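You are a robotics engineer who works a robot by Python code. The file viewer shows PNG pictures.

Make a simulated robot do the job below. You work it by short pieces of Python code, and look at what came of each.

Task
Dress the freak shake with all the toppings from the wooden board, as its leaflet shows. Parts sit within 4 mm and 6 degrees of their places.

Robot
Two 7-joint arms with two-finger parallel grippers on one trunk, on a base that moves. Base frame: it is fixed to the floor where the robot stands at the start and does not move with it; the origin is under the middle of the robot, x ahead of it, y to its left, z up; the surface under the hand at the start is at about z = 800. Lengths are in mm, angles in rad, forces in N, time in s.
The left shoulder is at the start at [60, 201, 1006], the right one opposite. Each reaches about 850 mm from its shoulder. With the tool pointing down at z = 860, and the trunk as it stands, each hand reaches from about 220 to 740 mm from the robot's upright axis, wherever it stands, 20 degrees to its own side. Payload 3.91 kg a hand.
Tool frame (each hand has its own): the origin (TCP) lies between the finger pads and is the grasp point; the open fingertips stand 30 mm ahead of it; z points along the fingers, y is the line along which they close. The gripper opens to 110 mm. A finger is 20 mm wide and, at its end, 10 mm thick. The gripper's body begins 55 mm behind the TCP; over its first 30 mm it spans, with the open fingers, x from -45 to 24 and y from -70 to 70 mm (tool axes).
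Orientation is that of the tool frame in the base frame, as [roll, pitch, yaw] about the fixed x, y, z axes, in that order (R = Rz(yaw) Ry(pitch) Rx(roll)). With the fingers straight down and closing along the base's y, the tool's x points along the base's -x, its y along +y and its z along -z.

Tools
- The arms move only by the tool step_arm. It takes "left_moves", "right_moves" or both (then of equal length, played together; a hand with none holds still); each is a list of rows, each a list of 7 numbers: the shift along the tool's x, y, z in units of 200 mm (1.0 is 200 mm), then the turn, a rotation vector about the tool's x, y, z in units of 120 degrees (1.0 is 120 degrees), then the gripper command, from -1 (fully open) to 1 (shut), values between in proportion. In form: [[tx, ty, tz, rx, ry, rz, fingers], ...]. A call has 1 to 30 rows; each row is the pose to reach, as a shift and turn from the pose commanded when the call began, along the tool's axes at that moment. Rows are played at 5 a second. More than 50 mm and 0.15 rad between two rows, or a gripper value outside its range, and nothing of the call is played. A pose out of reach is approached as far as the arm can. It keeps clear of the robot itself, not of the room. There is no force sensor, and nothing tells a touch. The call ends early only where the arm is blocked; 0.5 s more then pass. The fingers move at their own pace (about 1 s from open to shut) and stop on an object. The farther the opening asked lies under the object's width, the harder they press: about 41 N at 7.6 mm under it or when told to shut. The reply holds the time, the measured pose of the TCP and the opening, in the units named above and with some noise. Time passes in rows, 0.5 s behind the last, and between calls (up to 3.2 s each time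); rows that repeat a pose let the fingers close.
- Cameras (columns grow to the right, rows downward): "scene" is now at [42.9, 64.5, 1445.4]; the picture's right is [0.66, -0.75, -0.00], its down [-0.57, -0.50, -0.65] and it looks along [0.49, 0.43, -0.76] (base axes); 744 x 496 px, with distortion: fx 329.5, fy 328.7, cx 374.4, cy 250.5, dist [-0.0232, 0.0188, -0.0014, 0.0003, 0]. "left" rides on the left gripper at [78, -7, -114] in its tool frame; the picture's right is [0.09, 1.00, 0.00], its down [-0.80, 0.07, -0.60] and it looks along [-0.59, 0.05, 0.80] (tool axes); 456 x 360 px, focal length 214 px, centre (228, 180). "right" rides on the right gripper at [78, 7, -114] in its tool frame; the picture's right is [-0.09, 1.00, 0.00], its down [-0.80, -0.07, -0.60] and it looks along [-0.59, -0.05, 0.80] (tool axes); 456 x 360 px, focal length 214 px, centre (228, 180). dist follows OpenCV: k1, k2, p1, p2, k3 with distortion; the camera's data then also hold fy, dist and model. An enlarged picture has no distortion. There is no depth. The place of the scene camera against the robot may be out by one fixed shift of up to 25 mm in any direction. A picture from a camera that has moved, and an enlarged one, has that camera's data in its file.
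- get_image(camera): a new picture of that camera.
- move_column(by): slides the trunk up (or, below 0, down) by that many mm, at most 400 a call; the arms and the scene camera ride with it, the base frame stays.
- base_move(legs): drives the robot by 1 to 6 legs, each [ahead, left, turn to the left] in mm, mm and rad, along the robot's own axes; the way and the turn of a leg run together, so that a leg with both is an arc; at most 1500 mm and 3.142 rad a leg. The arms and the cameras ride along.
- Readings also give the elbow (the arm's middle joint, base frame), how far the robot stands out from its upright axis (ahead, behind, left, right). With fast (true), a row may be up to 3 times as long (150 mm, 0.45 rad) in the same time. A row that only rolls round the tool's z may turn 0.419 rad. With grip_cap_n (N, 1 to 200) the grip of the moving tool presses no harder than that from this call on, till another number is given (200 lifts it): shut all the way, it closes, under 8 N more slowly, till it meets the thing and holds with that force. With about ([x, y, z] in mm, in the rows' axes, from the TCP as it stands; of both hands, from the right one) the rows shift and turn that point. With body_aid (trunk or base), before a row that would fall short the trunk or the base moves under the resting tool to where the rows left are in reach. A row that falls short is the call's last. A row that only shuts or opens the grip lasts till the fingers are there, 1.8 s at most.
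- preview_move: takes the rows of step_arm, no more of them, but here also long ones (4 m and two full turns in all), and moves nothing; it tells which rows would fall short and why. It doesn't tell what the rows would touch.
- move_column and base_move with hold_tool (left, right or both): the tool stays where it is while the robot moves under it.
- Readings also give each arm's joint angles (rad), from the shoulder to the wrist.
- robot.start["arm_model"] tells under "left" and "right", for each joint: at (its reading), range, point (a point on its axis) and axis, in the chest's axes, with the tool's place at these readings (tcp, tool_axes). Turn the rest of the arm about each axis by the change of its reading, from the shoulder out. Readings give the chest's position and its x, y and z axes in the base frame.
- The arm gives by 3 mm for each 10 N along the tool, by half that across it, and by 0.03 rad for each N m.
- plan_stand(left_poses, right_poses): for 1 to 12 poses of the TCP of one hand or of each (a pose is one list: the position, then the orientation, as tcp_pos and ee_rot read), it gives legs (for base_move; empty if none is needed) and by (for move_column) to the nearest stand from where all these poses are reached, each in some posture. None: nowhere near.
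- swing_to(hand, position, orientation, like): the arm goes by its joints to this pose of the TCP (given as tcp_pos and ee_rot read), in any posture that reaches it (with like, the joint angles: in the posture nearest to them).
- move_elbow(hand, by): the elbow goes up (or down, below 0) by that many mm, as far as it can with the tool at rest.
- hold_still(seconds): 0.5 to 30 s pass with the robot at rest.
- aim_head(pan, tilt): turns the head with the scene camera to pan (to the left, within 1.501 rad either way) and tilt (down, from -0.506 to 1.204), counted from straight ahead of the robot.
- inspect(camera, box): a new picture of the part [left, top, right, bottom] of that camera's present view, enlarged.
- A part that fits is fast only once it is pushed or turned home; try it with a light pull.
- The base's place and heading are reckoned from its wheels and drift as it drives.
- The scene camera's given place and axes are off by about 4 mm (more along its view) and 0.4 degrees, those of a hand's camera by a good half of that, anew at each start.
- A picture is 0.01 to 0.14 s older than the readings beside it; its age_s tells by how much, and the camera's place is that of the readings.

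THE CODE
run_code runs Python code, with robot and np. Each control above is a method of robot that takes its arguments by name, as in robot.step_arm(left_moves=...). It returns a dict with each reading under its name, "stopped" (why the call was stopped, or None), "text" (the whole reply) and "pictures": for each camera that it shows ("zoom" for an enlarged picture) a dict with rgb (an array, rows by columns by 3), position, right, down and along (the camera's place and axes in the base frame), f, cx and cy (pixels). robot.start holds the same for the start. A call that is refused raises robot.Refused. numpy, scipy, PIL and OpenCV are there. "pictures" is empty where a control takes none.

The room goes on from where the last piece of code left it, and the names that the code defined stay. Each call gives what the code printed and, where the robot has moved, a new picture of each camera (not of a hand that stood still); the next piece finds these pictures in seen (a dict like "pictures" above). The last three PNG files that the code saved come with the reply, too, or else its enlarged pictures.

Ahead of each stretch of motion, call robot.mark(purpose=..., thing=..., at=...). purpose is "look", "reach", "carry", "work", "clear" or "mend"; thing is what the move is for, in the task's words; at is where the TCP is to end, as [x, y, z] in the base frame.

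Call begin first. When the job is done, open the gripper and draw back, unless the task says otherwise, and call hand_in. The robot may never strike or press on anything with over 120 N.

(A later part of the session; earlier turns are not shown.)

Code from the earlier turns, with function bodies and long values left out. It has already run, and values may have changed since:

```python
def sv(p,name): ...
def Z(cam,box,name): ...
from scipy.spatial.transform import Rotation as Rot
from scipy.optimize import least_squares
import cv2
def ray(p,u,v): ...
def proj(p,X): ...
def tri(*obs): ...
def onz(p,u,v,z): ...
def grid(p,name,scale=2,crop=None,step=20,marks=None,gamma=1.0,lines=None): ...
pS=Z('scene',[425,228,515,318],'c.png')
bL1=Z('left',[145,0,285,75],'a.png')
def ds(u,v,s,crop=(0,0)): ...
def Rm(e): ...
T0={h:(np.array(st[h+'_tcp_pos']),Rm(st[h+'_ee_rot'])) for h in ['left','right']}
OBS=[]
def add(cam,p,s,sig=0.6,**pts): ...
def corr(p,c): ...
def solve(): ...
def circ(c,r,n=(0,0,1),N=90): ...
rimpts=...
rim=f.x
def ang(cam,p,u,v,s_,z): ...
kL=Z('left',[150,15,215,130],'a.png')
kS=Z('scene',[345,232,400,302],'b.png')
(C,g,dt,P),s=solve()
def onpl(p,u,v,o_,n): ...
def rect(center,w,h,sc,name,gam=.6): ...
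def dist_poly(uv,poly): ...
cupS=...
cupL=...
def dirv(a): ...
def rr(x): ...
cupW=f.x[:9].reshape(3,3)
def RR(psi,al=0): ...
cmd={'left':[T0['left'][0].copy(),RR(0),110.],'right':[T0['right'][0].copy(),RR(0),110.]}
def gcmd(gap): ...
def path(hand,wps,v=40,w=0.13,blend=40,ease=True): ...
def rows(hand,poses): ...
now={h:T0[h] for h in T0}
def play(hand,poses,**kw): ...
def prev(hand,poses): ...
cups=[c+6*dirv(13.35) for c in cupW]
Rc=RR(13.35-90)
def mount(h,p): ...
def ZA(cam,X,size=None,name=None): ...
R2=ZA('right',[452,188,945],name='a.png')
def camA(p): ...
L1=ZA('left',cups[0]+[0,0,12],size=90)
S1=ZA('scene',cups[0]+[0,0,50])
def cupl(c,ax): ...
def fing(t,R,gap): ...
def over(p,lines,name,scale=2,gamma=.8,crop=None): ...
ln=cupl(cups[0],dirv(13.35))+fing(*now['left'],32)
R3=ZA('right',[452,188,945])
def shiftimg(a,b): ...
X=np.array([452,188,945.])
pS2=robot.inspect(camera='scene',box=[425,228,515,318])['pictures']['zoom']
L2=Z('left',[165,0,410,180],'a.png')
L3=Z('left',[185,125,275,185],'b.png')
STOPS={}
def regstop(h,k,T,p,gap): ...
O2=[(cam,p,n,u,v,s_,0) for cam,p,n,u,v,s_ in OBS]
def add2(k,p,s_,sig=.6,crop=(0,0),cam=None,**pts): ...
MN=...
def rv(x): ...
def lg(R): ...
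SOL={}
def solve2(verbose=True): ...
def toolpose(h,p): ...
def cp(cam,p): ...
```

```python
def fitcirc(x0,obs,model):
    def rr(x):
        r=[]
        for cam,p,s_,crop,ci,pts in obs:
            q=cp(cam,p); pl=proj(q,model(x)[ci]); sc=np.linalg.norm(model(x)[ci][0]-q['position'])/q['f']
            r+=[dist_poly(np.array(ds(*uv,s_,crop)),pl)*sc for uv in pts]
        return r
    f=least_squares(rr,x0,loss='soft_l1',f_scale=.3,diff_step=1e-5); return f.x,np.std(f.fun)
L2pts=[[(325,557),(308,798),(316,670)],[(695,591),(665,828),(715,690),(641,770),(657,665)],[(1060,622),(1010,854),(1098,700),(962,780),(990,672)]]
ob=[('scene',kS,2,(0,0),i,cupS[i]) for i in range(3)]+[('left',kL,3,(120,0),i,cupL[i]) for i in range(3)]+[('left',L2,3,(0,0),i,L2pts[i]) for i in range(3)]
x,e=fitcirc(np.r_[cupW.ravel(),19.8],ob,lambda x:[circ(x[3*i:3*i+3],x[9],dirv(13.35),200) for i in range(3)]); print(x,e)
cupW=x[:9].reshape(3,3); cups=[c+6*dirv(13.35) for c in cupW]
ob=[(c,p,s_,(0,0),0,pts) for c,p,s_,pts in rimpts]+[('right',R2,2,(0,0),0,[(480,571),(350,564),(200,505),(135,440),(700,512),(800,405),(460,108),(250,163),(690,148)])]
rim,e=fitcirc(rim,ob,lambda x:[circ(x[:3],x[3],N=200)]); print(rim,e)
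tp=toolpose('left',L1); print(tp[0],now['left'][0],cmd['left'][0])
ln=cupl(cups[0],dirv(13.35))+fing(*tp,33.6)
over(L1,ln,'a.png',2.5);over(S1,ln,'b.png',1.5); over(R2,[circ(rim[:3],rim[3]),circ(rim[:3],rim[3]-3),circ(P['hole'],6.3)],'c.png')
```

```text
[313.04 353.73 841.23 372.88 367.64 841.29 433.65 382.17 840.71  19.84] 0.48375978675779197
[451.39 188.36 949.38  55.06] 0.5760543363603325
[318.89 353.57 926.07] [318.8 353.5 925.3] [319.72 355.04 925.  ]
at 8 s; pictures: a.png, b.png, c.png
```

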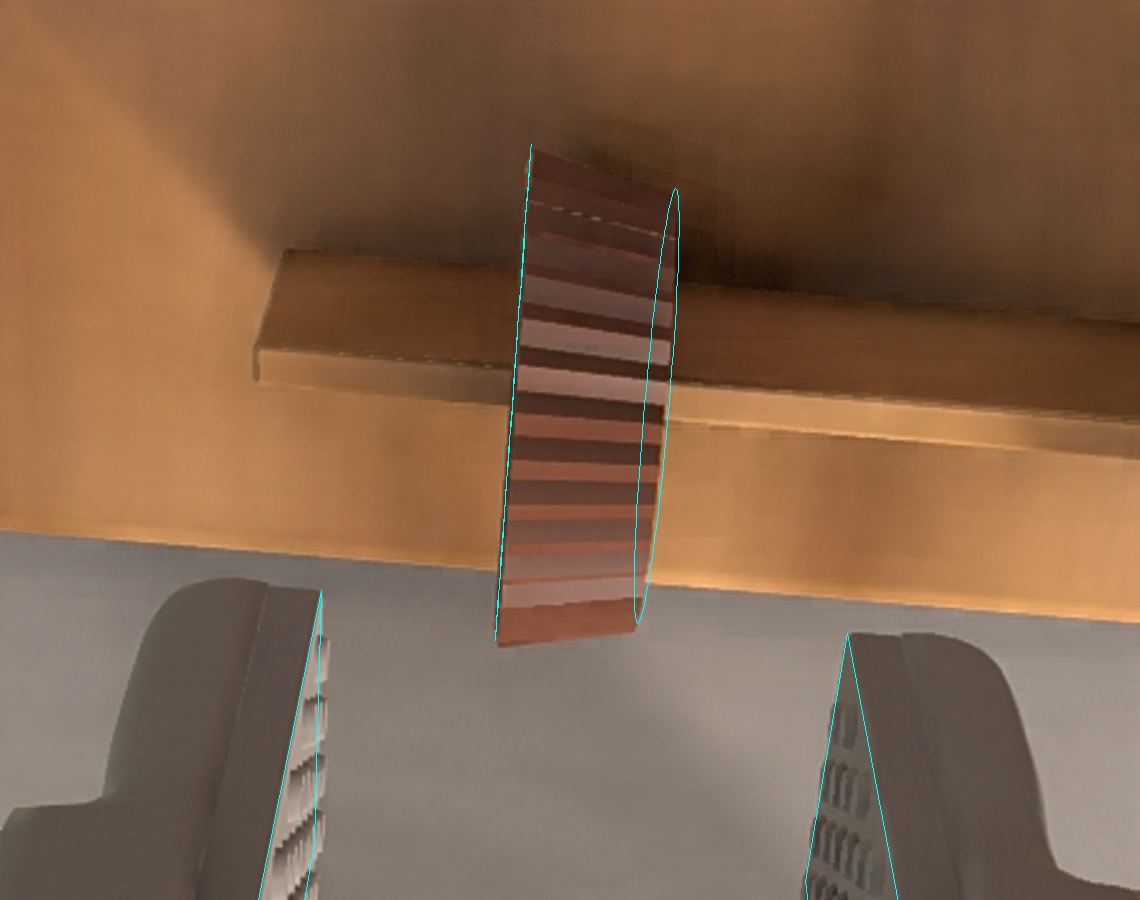

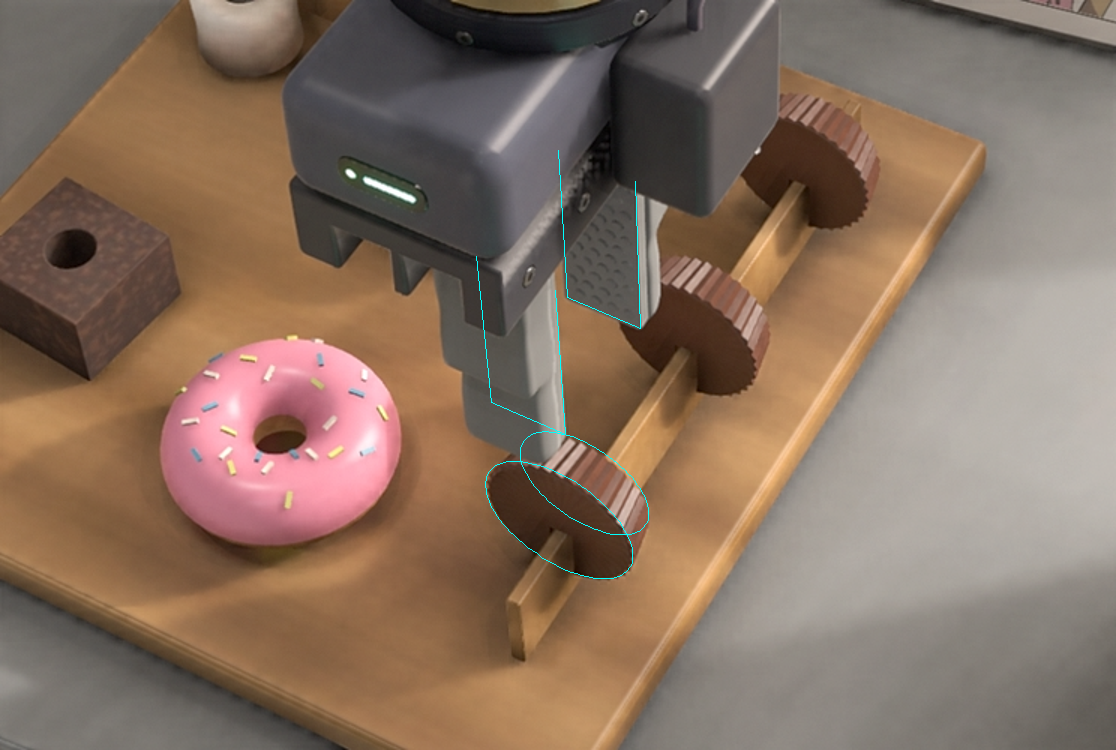

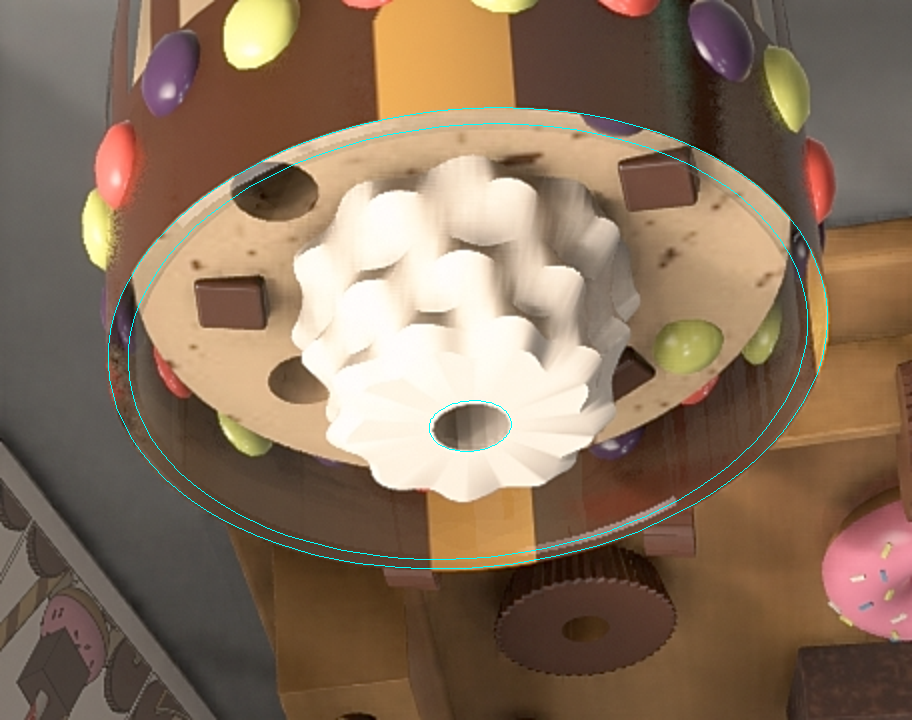

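```python
off=np.array([-.9,-1.5,.6])
def W(p,R,gap): return (np.array(p,float)-off,R,gap)
def hold(hand,gap,n=1): return [(cmd[hand][0].copy(),cmd[hand][1].copy(),gap)]*n
def lp():
    p=robot.get_image(camera='left')['pictures']['left']; t,R=toolpose('left',p)
    return (t+now['left'][0])/2,R
g1=np.r_[cups[0][:2],872]
r=play('left',path('left',[W(g1,Rc,30)],v=25))
print(lp()[0]-g1)
r=play('left',hold('left',0),grip_cap_n=15)
Tg=lp(); print(Tg[0]-g1)
L1=ZA('left',cups[0]+[0,0,10],size=70); S1=ZA('scene',cups[0]+[0,0,20])
ln=cupl(cups[0],dirv(13.35))+fing(*Tg,13)
over(L1,ln,'a.png',2);over(S1,ln,'b.png',1.5)
```

```text
t 9.9 rows 4 tcp [318.7 355.  872.1] err [-1.08 -1.62  0.7 ] mrad [2.78 1.27 2.2 ] gap 29.9 stop None chest [1.5, 0.8, 1005.1]
[-0.99 -0.64  0.12]
t 11.9 rows 1 tcp [319.  354.5 872.2] err [-0.78 -2.12  0.8 ] mrad [ 4.77  1.55 -1.8 ] gap 11.2 stop None chest [1.5, 0.8, 1005.1]
[-0.59 -1.38  0.39]
at 12 s; pictures: scene, left, a.png, b.png
```

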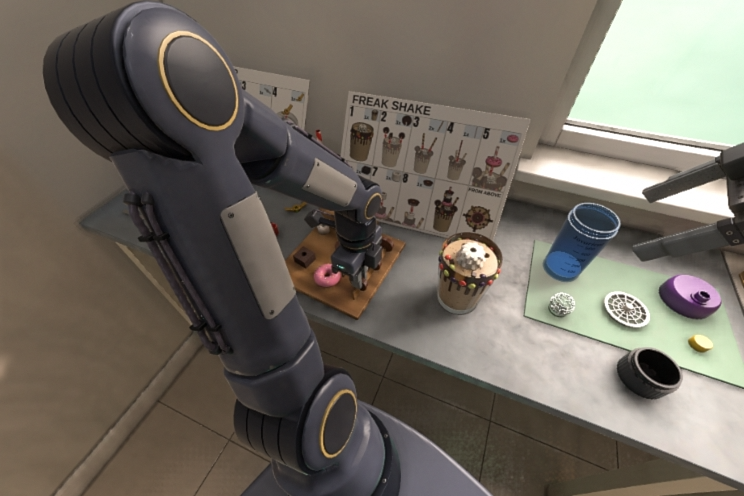

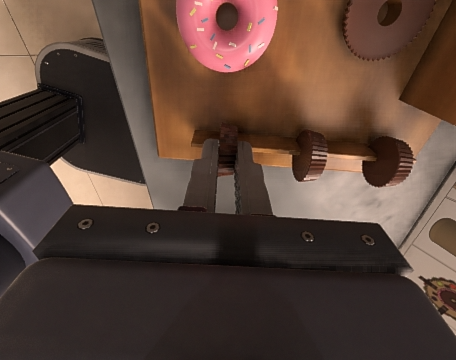

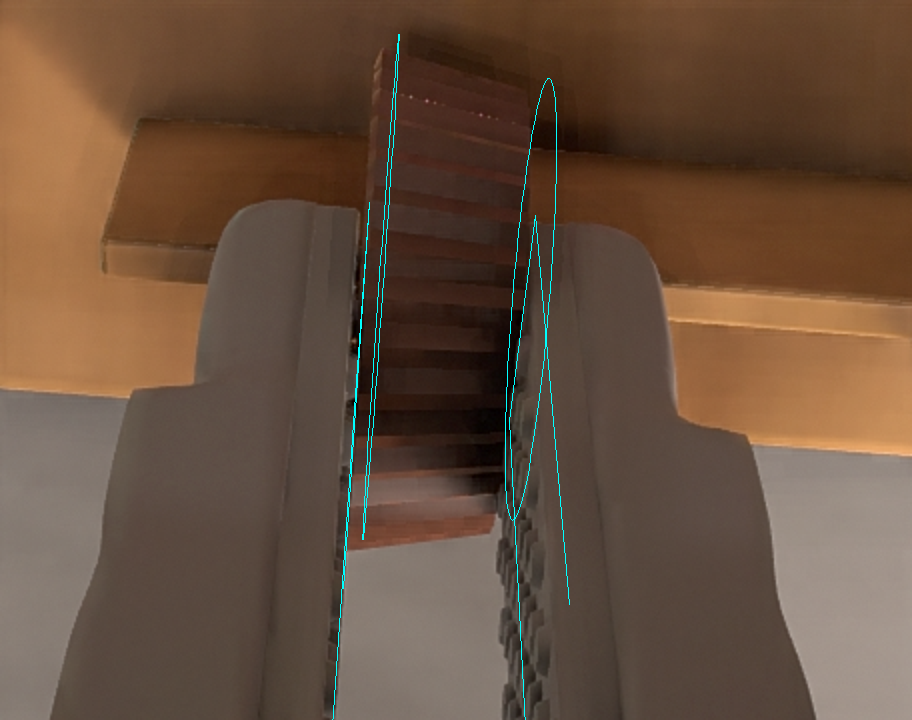

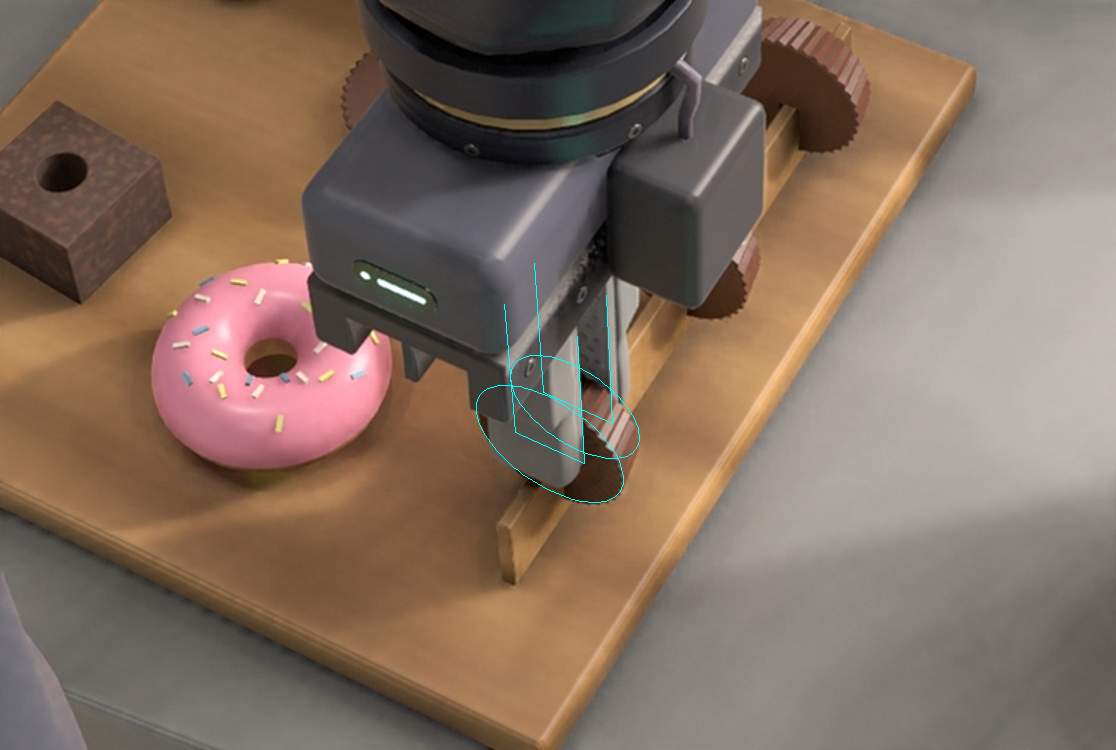

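```python
GA=9.25
def markpos(a,z): return np.r_[rim[:2],z]+53.4*dirv(a)
Rp=RR(GA-90)
m=markpos(GA+270,1006)
robot.mark(purpose='carry',thing='rim cup 1',at=[*map(float,m[:2]),984.])
pp=path('left',[W(np.r_[g1[:2],945],Rc,0),W([375,270,1042],Rp,0),W(np.r_[m[:2],1045],Rp,0),W(m,Rp,0)],v=36,blend=25)
print(len(pp),np.array([p[0] for p in pp]))
r=play('left',pp)
def cupviews(a,ax):
    T=lp(); c=T[0]+T[1]@[0,0,31]; print('cup centre',c,'radial',(c-np.r_[rim[:2],0])@dirv(a),'tang',(c-np.r_[rim[:2],0])@dirv(a+90))
    ln=cupl(c,ax)+[circ(rim[:3],rim[3]),circ(rim[:3],rim[3]-3)]
    V={}
    for cam,n in [('left','a.png'),('scene','b.png'),('right','c.png')]:
        V[cam]=ZA(cam,c-[0,0,15],size=80)
        if cam=='scene':
            uv=proj(cp(cam,V[cam]),c-[0,0,15]); cr=(int(uv[0])-130,int(uv[1])-120,int(uv[0])+130,int(uv[1])+120); over(V[cam],ln,n,4,crop=cr,gamma=.6); V['crop']=cr
        else: over(V[cam],ln,n,2.2,gamma=.7)
    return V
V=cupviews(GA+270,dirv(GA))
```

```text
13 [[ 319.78  356.62  885.58]
 [ 319.78  356.62  913.95]
 [ 323.86  350.42  948.12]
 [ 336.99  330.51  974.16]
 [ 351.14  309.06  998.6 ]
 [ 365.28  287.61 1023.04]
 [ 381.87  262.   1040.17]
 [ 400.78  232.16 1042.28]
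 [ 419.73  202.2  1042.95]
 [ 438.68  172.24 1043.62]
 [ 457.02  143.24 1038.76]
 [ 460.87  137.16 1017.22]
 [ 460.87  137.16 1005.4 ]]
t 15.0 rows 13 tcp [ 460.6  135.  1002.9] err [-0.27 -2.16 -2.5 ] mrad [1.88 0.91 0.76] gap 11.4 stop None chest [1.9, -0.2, 1005.9]
cup centre [460.17 135.45 972.33] radial 53.6393940610984 tang 0.16521343651192194
at 15 s; pictures: scene, left, a.png, b.png, c.png
```

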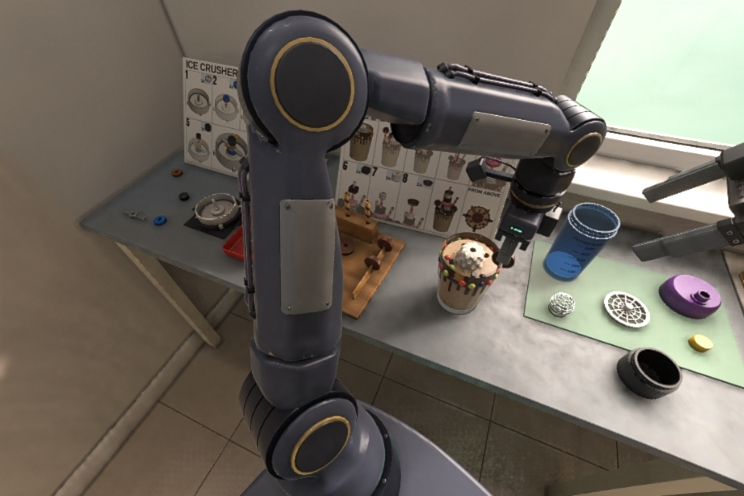

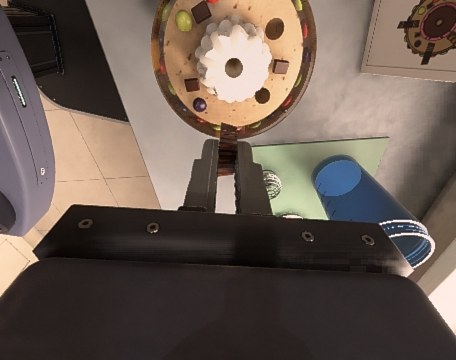

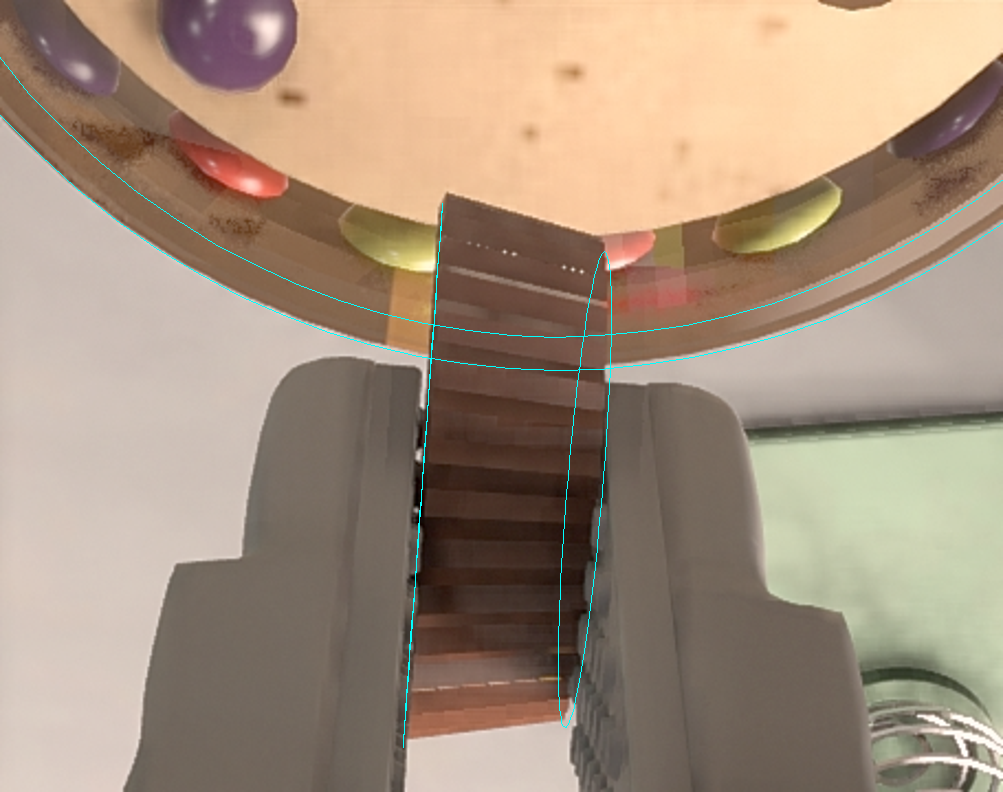

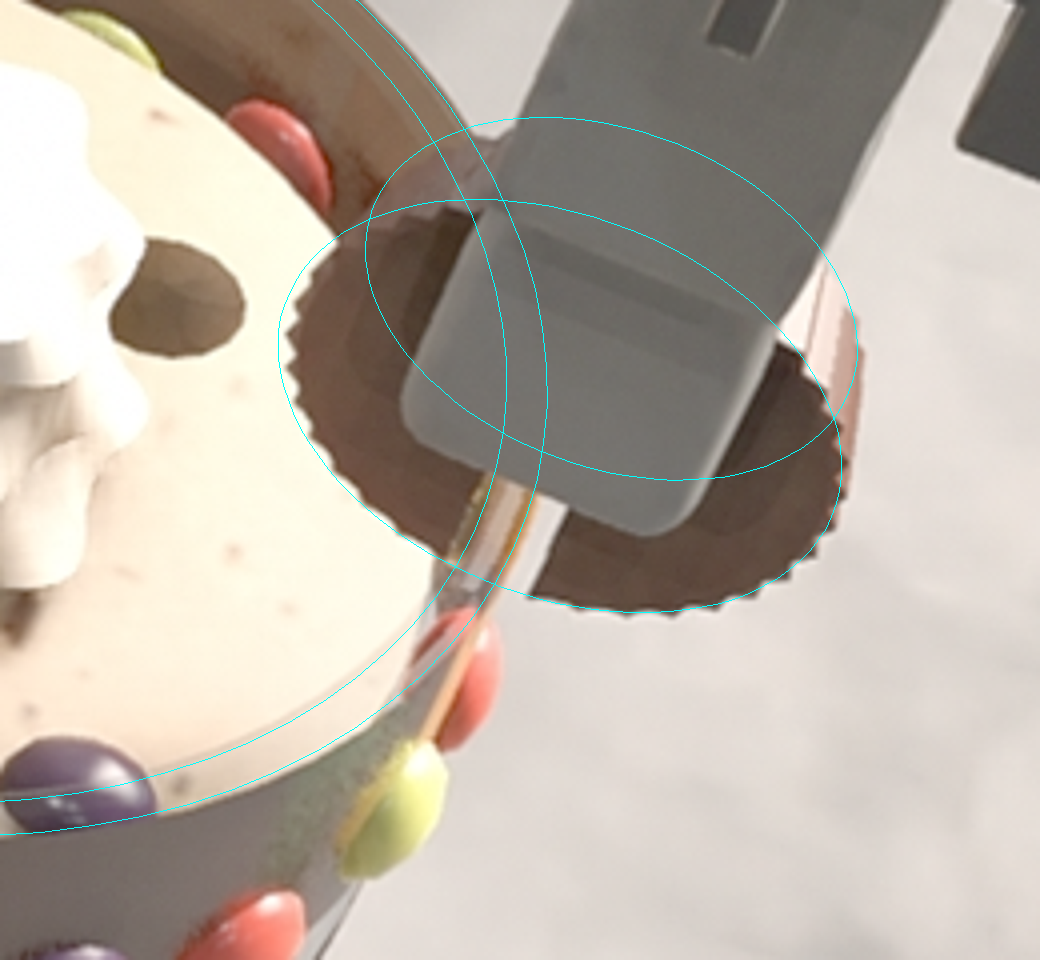

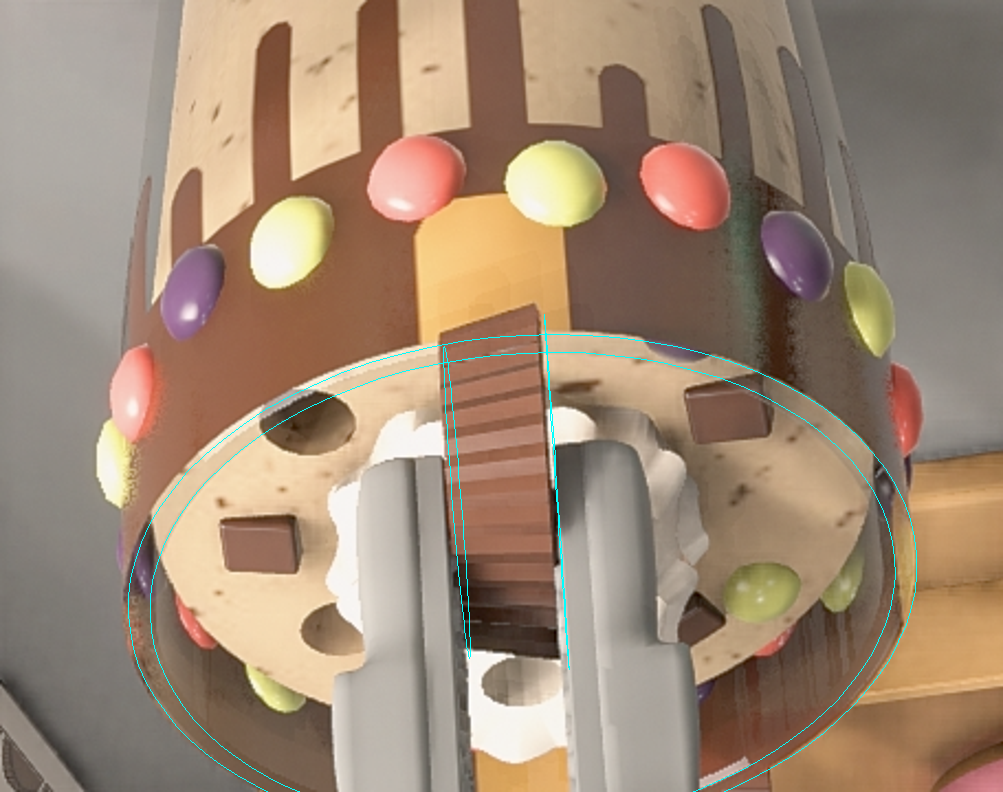

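```python
T3=Z('left',[150,0,320,140],'a.png'); T3['cam']='left'; grid(T3,'a.png',3,gamma=1.3)
print(T3['position'],V['left']['position'],toolpose('left',T3)[0],now['left'][0])
T3b=Z('left',[225,10,305,110],'b.png'); T3b['cam']='left'; grid(T3b,'b.png',3,gamma=.8)
```

```text
[ 443.6  210.2 1117.8] [ 443.6  210.2 1117.8] [ 459.87  135.76 1003.77] [ 460.6  135.  1002.9]
at 15 s; pictures: a.png, b.png
```

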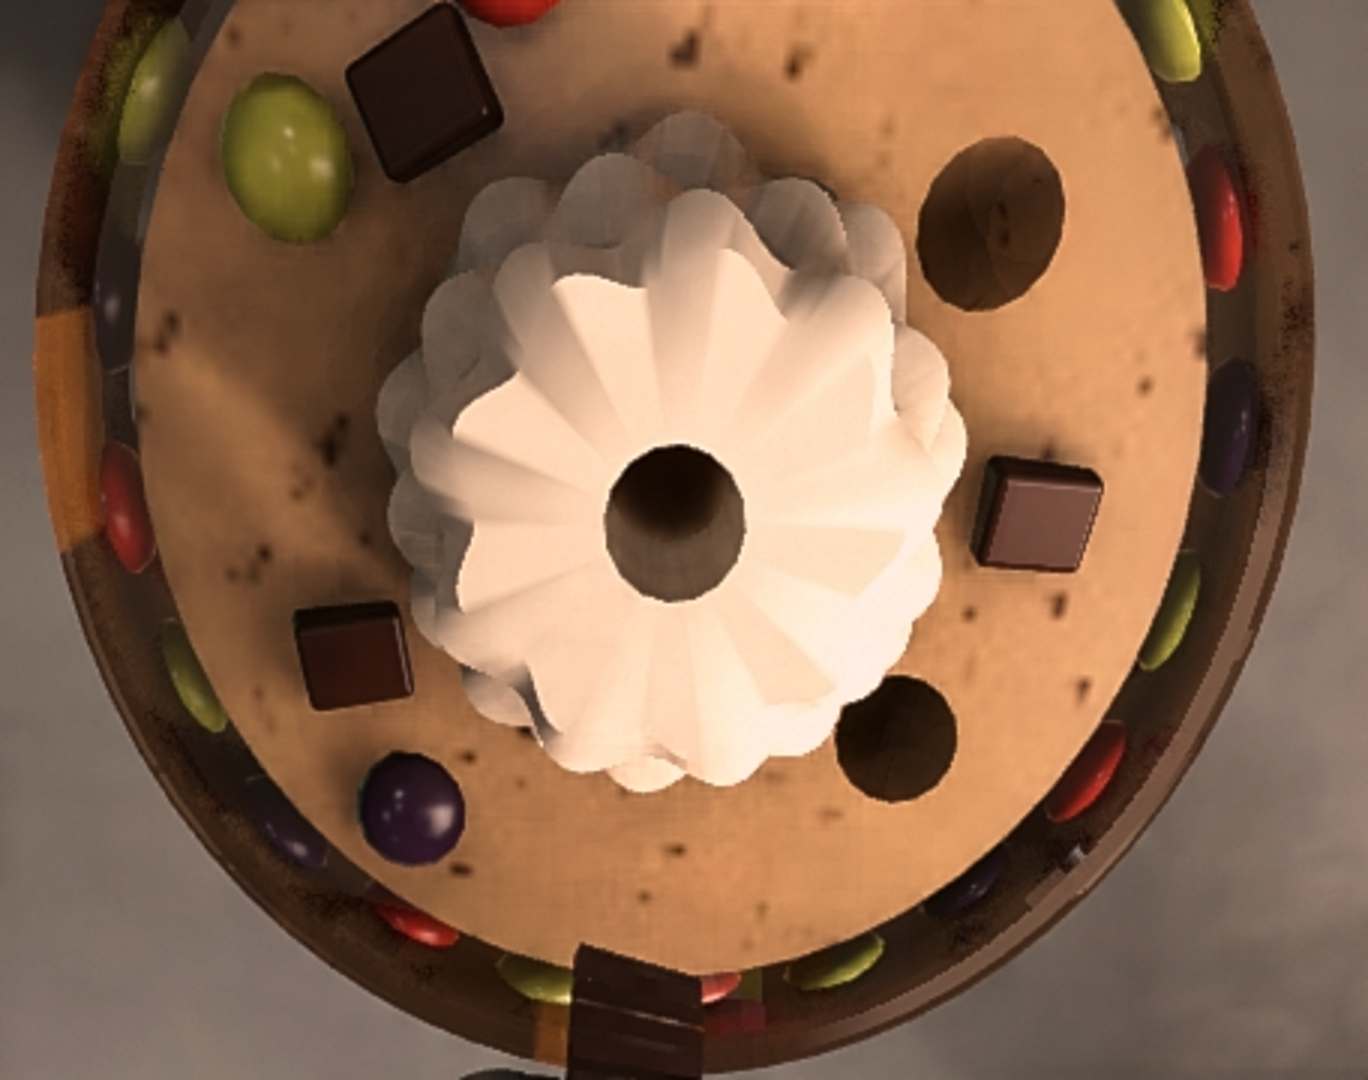

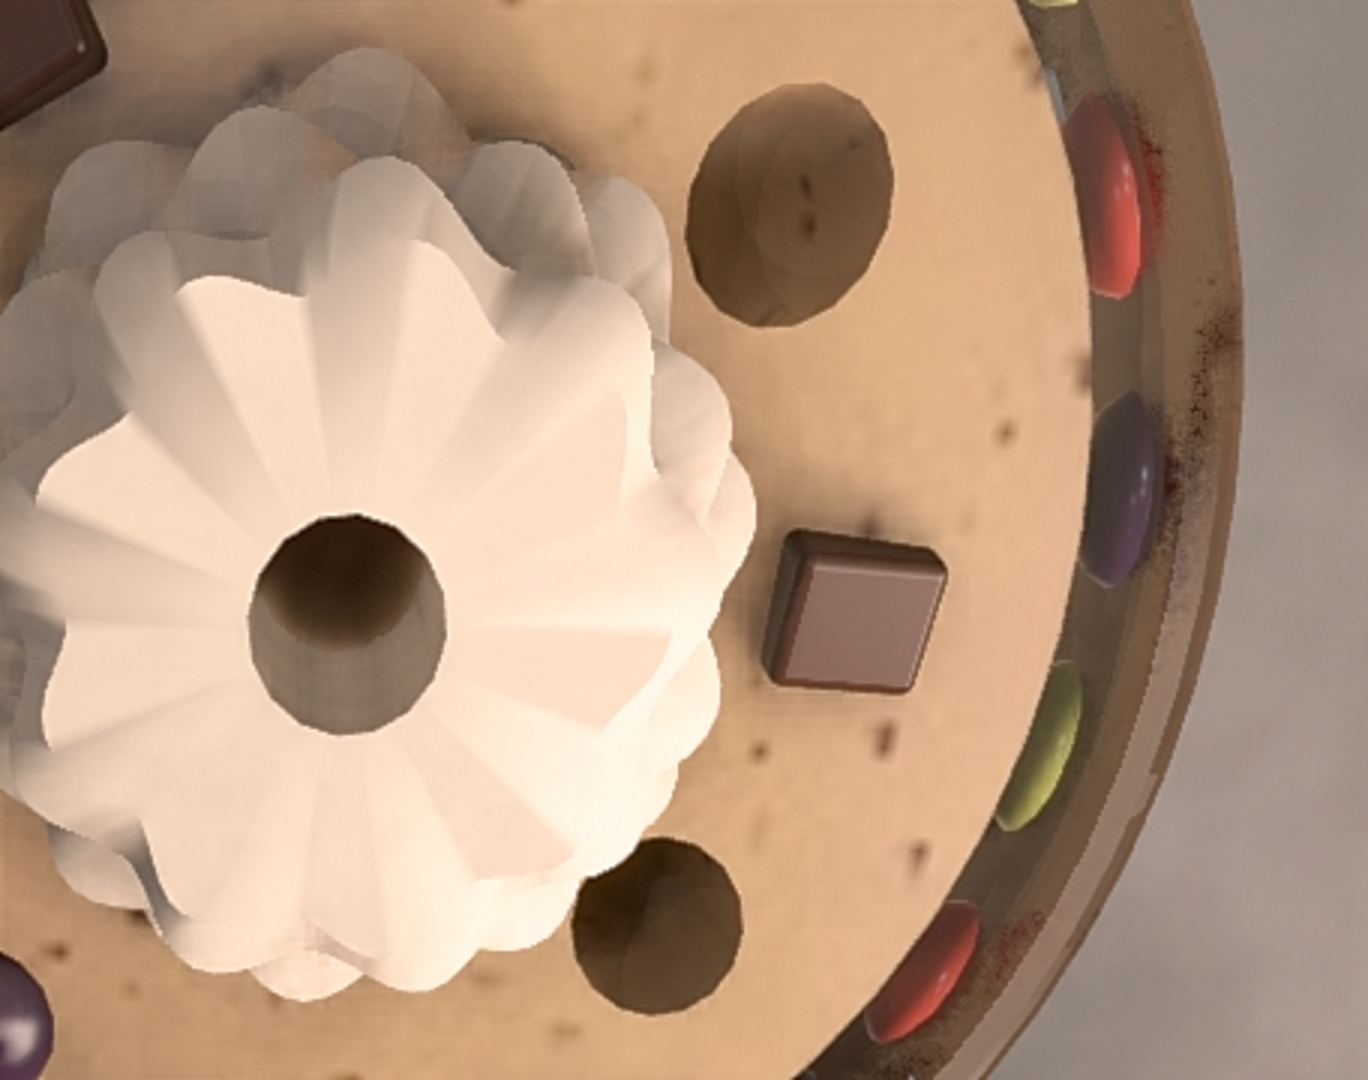

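```python
regstop('left',3,now['left'],T3,11.4); regstop('right',3,now['right'],V['right'],110.1)
add2(3,T3,3,.6,hole=(675,524),hB=(991,224),hA=(896,738),tg=(287,157),tp=(412,808))
add2(3,V['scene'],4,.8,crop=V['crop'][:2],hA=(177,297),c10=(394,808))
add2(3,V['right'],2.2,.7,hA=(308,423),tg=(762,592),c10=(556,183),c9=(686,186),c8=(797,255),c7=(870,309),c6=(903,409))
solve2()
print(P['hA'],P['hB'],P['hole'])
for k in ['hA','hB']: d=P[k]-P['hole']; print(np.hypot(*d[:2]),np.degrees(np.arctan2(d[1],d[0])))
tgt=cmd['left'][0]-0.7*dirv(GA+270); tgt[2]=984.2
c0=cmd['left'][0].copy()
pp=[(np.r_[tgt[:2],z],Rp,0) for z in [1003,998,993,988.5,985.5,984.2]]
r=play('left',pp)
V=cupviews(GA+270,dirv(GA))
```

```text
cost 101.25111483324379 192
(('scene', 'hA', 3), array([-3.4, -0.6]))
scene [ 0.31 19.35 19.82 -4.48 -3.05  3.21] [0.73 0.75 0.62 1.16 1.1  0.93]
Mtleft [-0.53  1.02  4.42  0.14 -2.51  1.1 ] [0.29 0.13 0.44 0.85 1.34 1.03]
Mtright [-0.62  1.86 -3.43 -0.25  2.11  0.49] [0.3  0.14 0.44 0.78 1.3  1.13]
Mgleft [0.03 0.73 0.   0.04 0.01 0.12] [0.41 0.4  0.68 0.64 0.65 0.65]
Mgright [ 0.15 -0.21  0.   -0.13  0.06 -0.04] [0.38 0.37 0.64 0.56 0.57 0.58]
[ 1.93 -0.83  0.02] [ 0.99 -2.08 -0.81] [ 23.1  -64.05  45.9   25.19   9.43  29.88   0.75]
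hole [451.62 188.18 960.1 ] [0.26 0.28 0.5 ]
[481.39 170.1  932.32] [474.52 214.35 931.71] [451.62 188.18 960.1 ]
34.82585647187407 -31.276450509191637
34.76599245123908 48.81203946794133
t 16.3 rows 6 tcp [460.3 136.3 985.7] err [-0.46 -1.55  1.5 ] mrad [-0.73 -1.73  2.76] gap 11.4 stop None chest [1.7, -0.3, 1006.0]
cup centre [459.56 136.25 954.92] radial 52.75417144298621 tang -0.3089452039291773
at 16 s; pictures: scene, left, a.png, b.png, c.png
```

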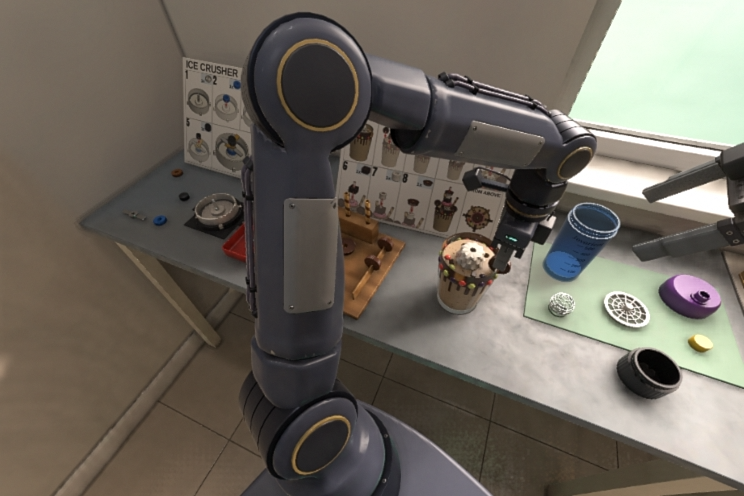

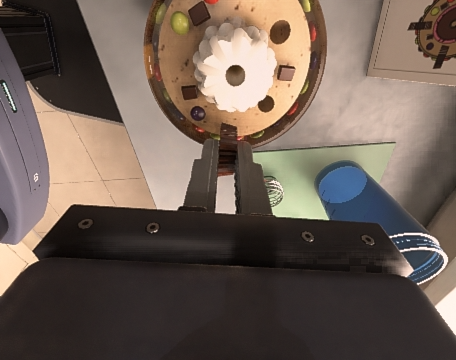

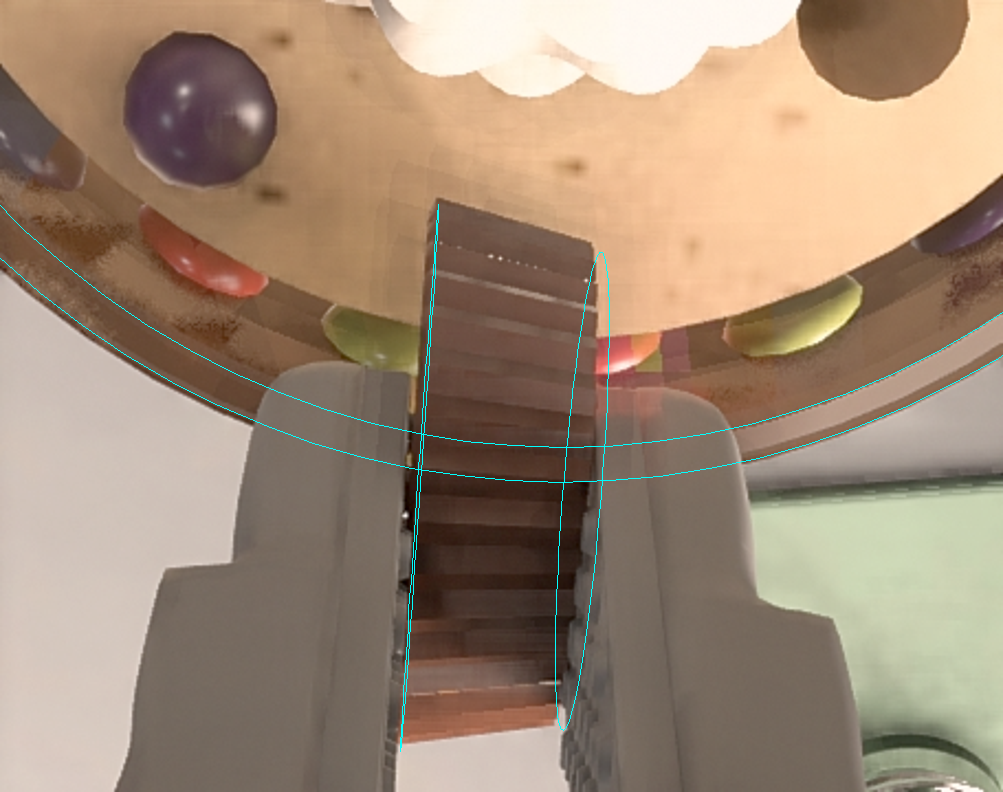

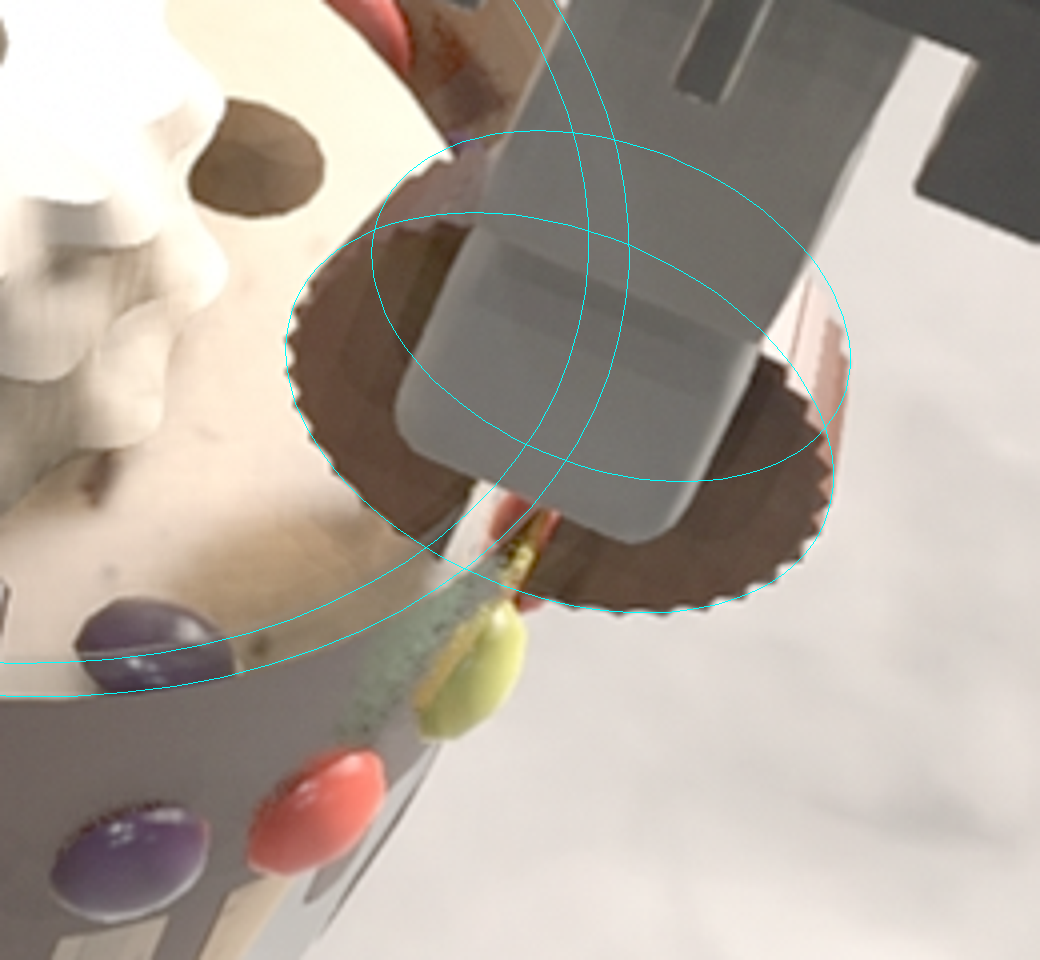

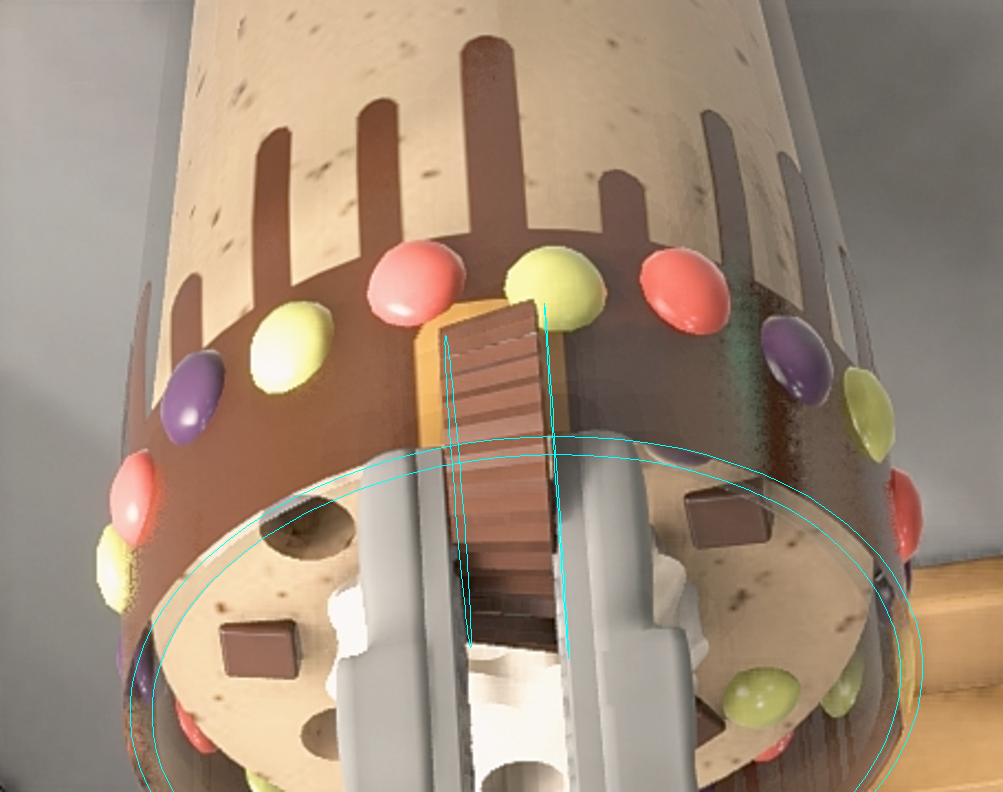

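```python
robot.mark(purpose='work',thing='rim cup 1',at=[460.,135.6,984.])
t=cmd['left'][0]+0.3*dirv(GA+270)
r=play('left',[(t-[0,0,1.2],Rp,0),(t-[0,0,2.2],Rp,0)])
T=lp(); print(T[0], toolpose('left',robot.get_image(camera='left')['pictures']['left'])[0])
V2=ZA('right',T[0]-[0,0,46],size=80); grid(V2,'a.png',2.2,gamma=.7); print(V2['cx'],V2['cy'],V['right']['cx'],V['right']['cy'])
```

```text
t 16.8 rows 2 tcp [460.2 136.3 985.7] err [-0.61 -1.25  3.7 ] mrad [-0.57 -2.72  2.76] gap 11.4 stop None chest [1.5, -0.3, 1006.0]
[459.45 136.21 985.89] [458.7  136.13 986.08]
210.0 750.0 210.0 750.0
at 17 s; pictures: scene, a.png
```

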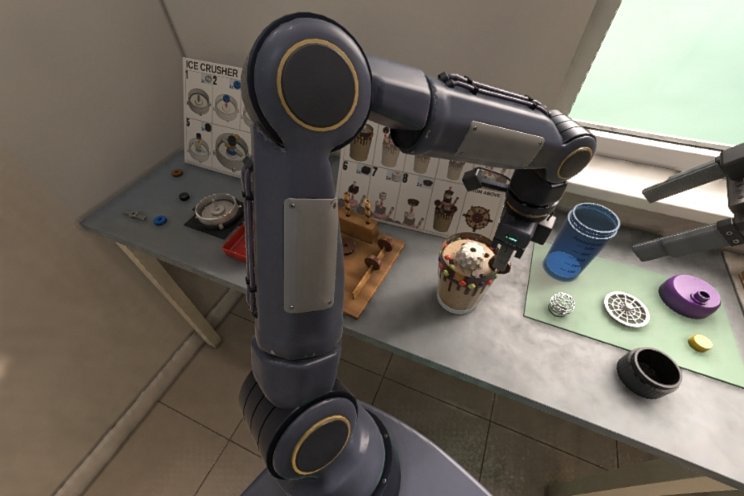

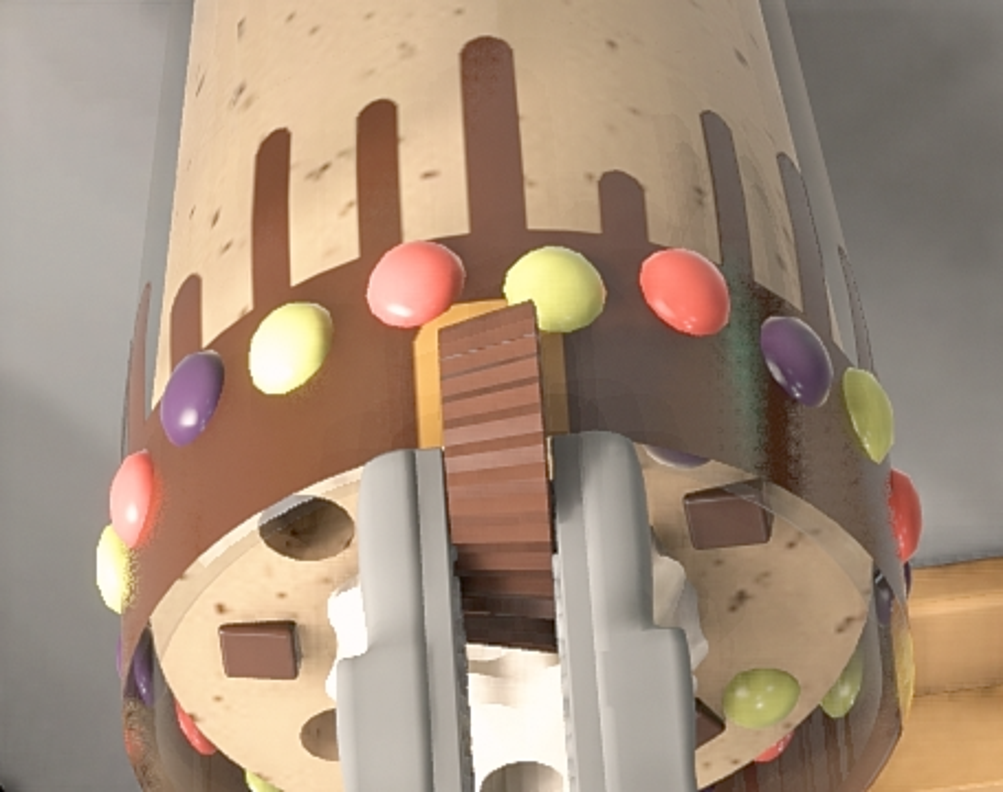

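```python
import inspect as _i
def path(hand,wps,v=40,w=0.13,blend=25,ein=(.3,.65),eout=(.1,.28,.5,.75)):
    pts=[tuple(cmd[hand])]+[(np.array(p,float),R,g_) for p,R,g_ in wps]
    Ps=[];Qs=[];Gs=[]
    for (p0,R0,g0_),(p1,R1,g1_) in zip(pts[:-1],pts[1:]):
        rv_=Rot.from_matrix(R0.T@R1).as_rotvec()
        L_=max(np.linalg.norm(p1-p0),np.linalg.norm(rv_)*v/w,1e-3); n=max(int(L_*2),2)
        for t in np.arange(n)/n:
            Ps.append(p0+(p1-p0)*t); Qs.append(Rot.from_matrix(R0@Rot.from_rotvec(rv_*t).as_matrix()).as_quat()); Gs.append(g0_+(g1_-g0_)*t)
    Ps.append(pts[-1][0]);Qs.append(Rot.from_matrix(pts[-1][1]).as_quat());Gs.append(pts[-1][2])
    Ps=np.array(Ps);Qs=np.array(Qs);Gs=np.array(Gs)
    for i in range(1,len(Qs)):
        if Qs[i]@Qs[i-1]<0: Qs[i]*=-1
    A=np.c_[Ps,Qs,Gs]; N=len(A); k=int(blend*2); cs_=np.r_[np.zeros((1,8)),np.cumsum(A,0)]
    B=np.array([(cs_[i+h+1]-cs_[i-h])/(2*h+1) for i in range(N) for h in [min(k,i,N-1-i)]])
    Rs=Rot.from_quat(B[:,3:7])
    dl=np.maximum(np.linalg.norm(np.diff(B[:,:3],axis=0),axis=1)/v,(Rs[:-1].inv()*Rs[1:]).magnitude()/w)+1e-9
    sacc=np.r_[0,np.cumsum(dl)]; S_=sacc[-1]
    for n in range(1,200):
        prof=np.array([min(ein[i] if i<len(ein) else 1,eout[n-1-i] if n-1-i<len(eout) else 1) for i in range(n)])
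        if prof.sum()>=S_: break
    ss=np.cumsum(prof)/prof.sum()*S_
    out=[]
    for s_ in ss:
        b=np.array([np.interp(s_,sacc,B[:,j]) for j in range(8)]); out.append((b[:3],Rot.from_quat(b[3:7]).as_matrix(),b[7]))
    return out
def release(gap,up):
    p=cmd['left'][0]+np.asarray(up); R=cmd['left'][1]
    return play('left',[(p,R,cmd['left'][2]),(p,R,gap)])
robot.mark(purpose='clear',thing='rim cup 1',at=[460.,135.6,1030.])
r=release(30,[0,0,2.5])
assert r['left_finger_gap']>25
off=np.array([-1.4,-2.1,.8])
g2=np.r_[cups[1][:2],872]
robot.mark(purpose='reach',thing='rim cup 2',at=[*map(float,g2)])
c0=cmd['left'][0]
pp=path('left',[(np.r_[c0[:2],1040],Rp,30),W([408,285,1035],Rc,30),W(np.r_[g2[:2],945],Rc,30),W(g2,Rc,30)])
print(np.array([p[0] for p in pp]))
r=play('left',pp); T=lp(); print(T[0]-g2)
def seated(a,ax,cams=('scene','right')):
    c=markpos(a,954.7); ln=cupl(c,ax)+[circ(rim[:3],rim[3])]
    for cam,n in zip(cams,['b.png','c.png']):
        p=ZA(cam,c,size=80); uv=proj(cp(cam,p),c); cr=(int(uv[0])-120,int(uv[1])-100,int(uv[0])+120,int(uv[1])+100); over(p,ln,n,3.5,crop=cr,gamma=.6)
seated(GA+270,dirv(GA))
L1=ZA('left',cups[1]+[0,0,10],size=70); over(L1,cupl(cups[1],dirv(13.35))+fing(*T,31.5),'a.png',2)
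```

```text
t 17.7 rows 2 tcp [459.7 135.  984.5] err [-1.11 -2.55  0.  ] mrad [-0.73 -1.73  2.76] gap 30.2 stop None chest [1.9, -0.2, 1005.8]
[[ 460.81  137.55  995.8 ]
 [ 460.69  137.88 1020.27]
 [ 451.75  163.9  1038.98]
 [ 439.51  199.5  1037.6 ]
 [ 427.28  235.09 1036.22]
 [ 415.05  270.66 1034.4 ]
 [ 404.17  302.11 1018.06]
 [ 395.44  327.15  991.3 ]
 [ 386.73  352.16  964.52]
 [ 380.57  369.82  932.5 ]
 [ 380.12  371.13  904.35]
 [ 380.12  371.13  885.51]
 [ 380.12  371.13  874.97]
 [ 380.12  371.13  871.2 ]]
t 21.0 rows 14 tcp [378.8 368.1 872.7] err [-1.32 -3.03  1.5 ] mrad [-3.76 -1.5  -0.8 ] gap 30.2 stop None chest [1.6, 0.3, 1005.9]
[-0.14 -0.45  0.24]
at 21 s; pictures: scene, left, b.png, c.png, a.png
```

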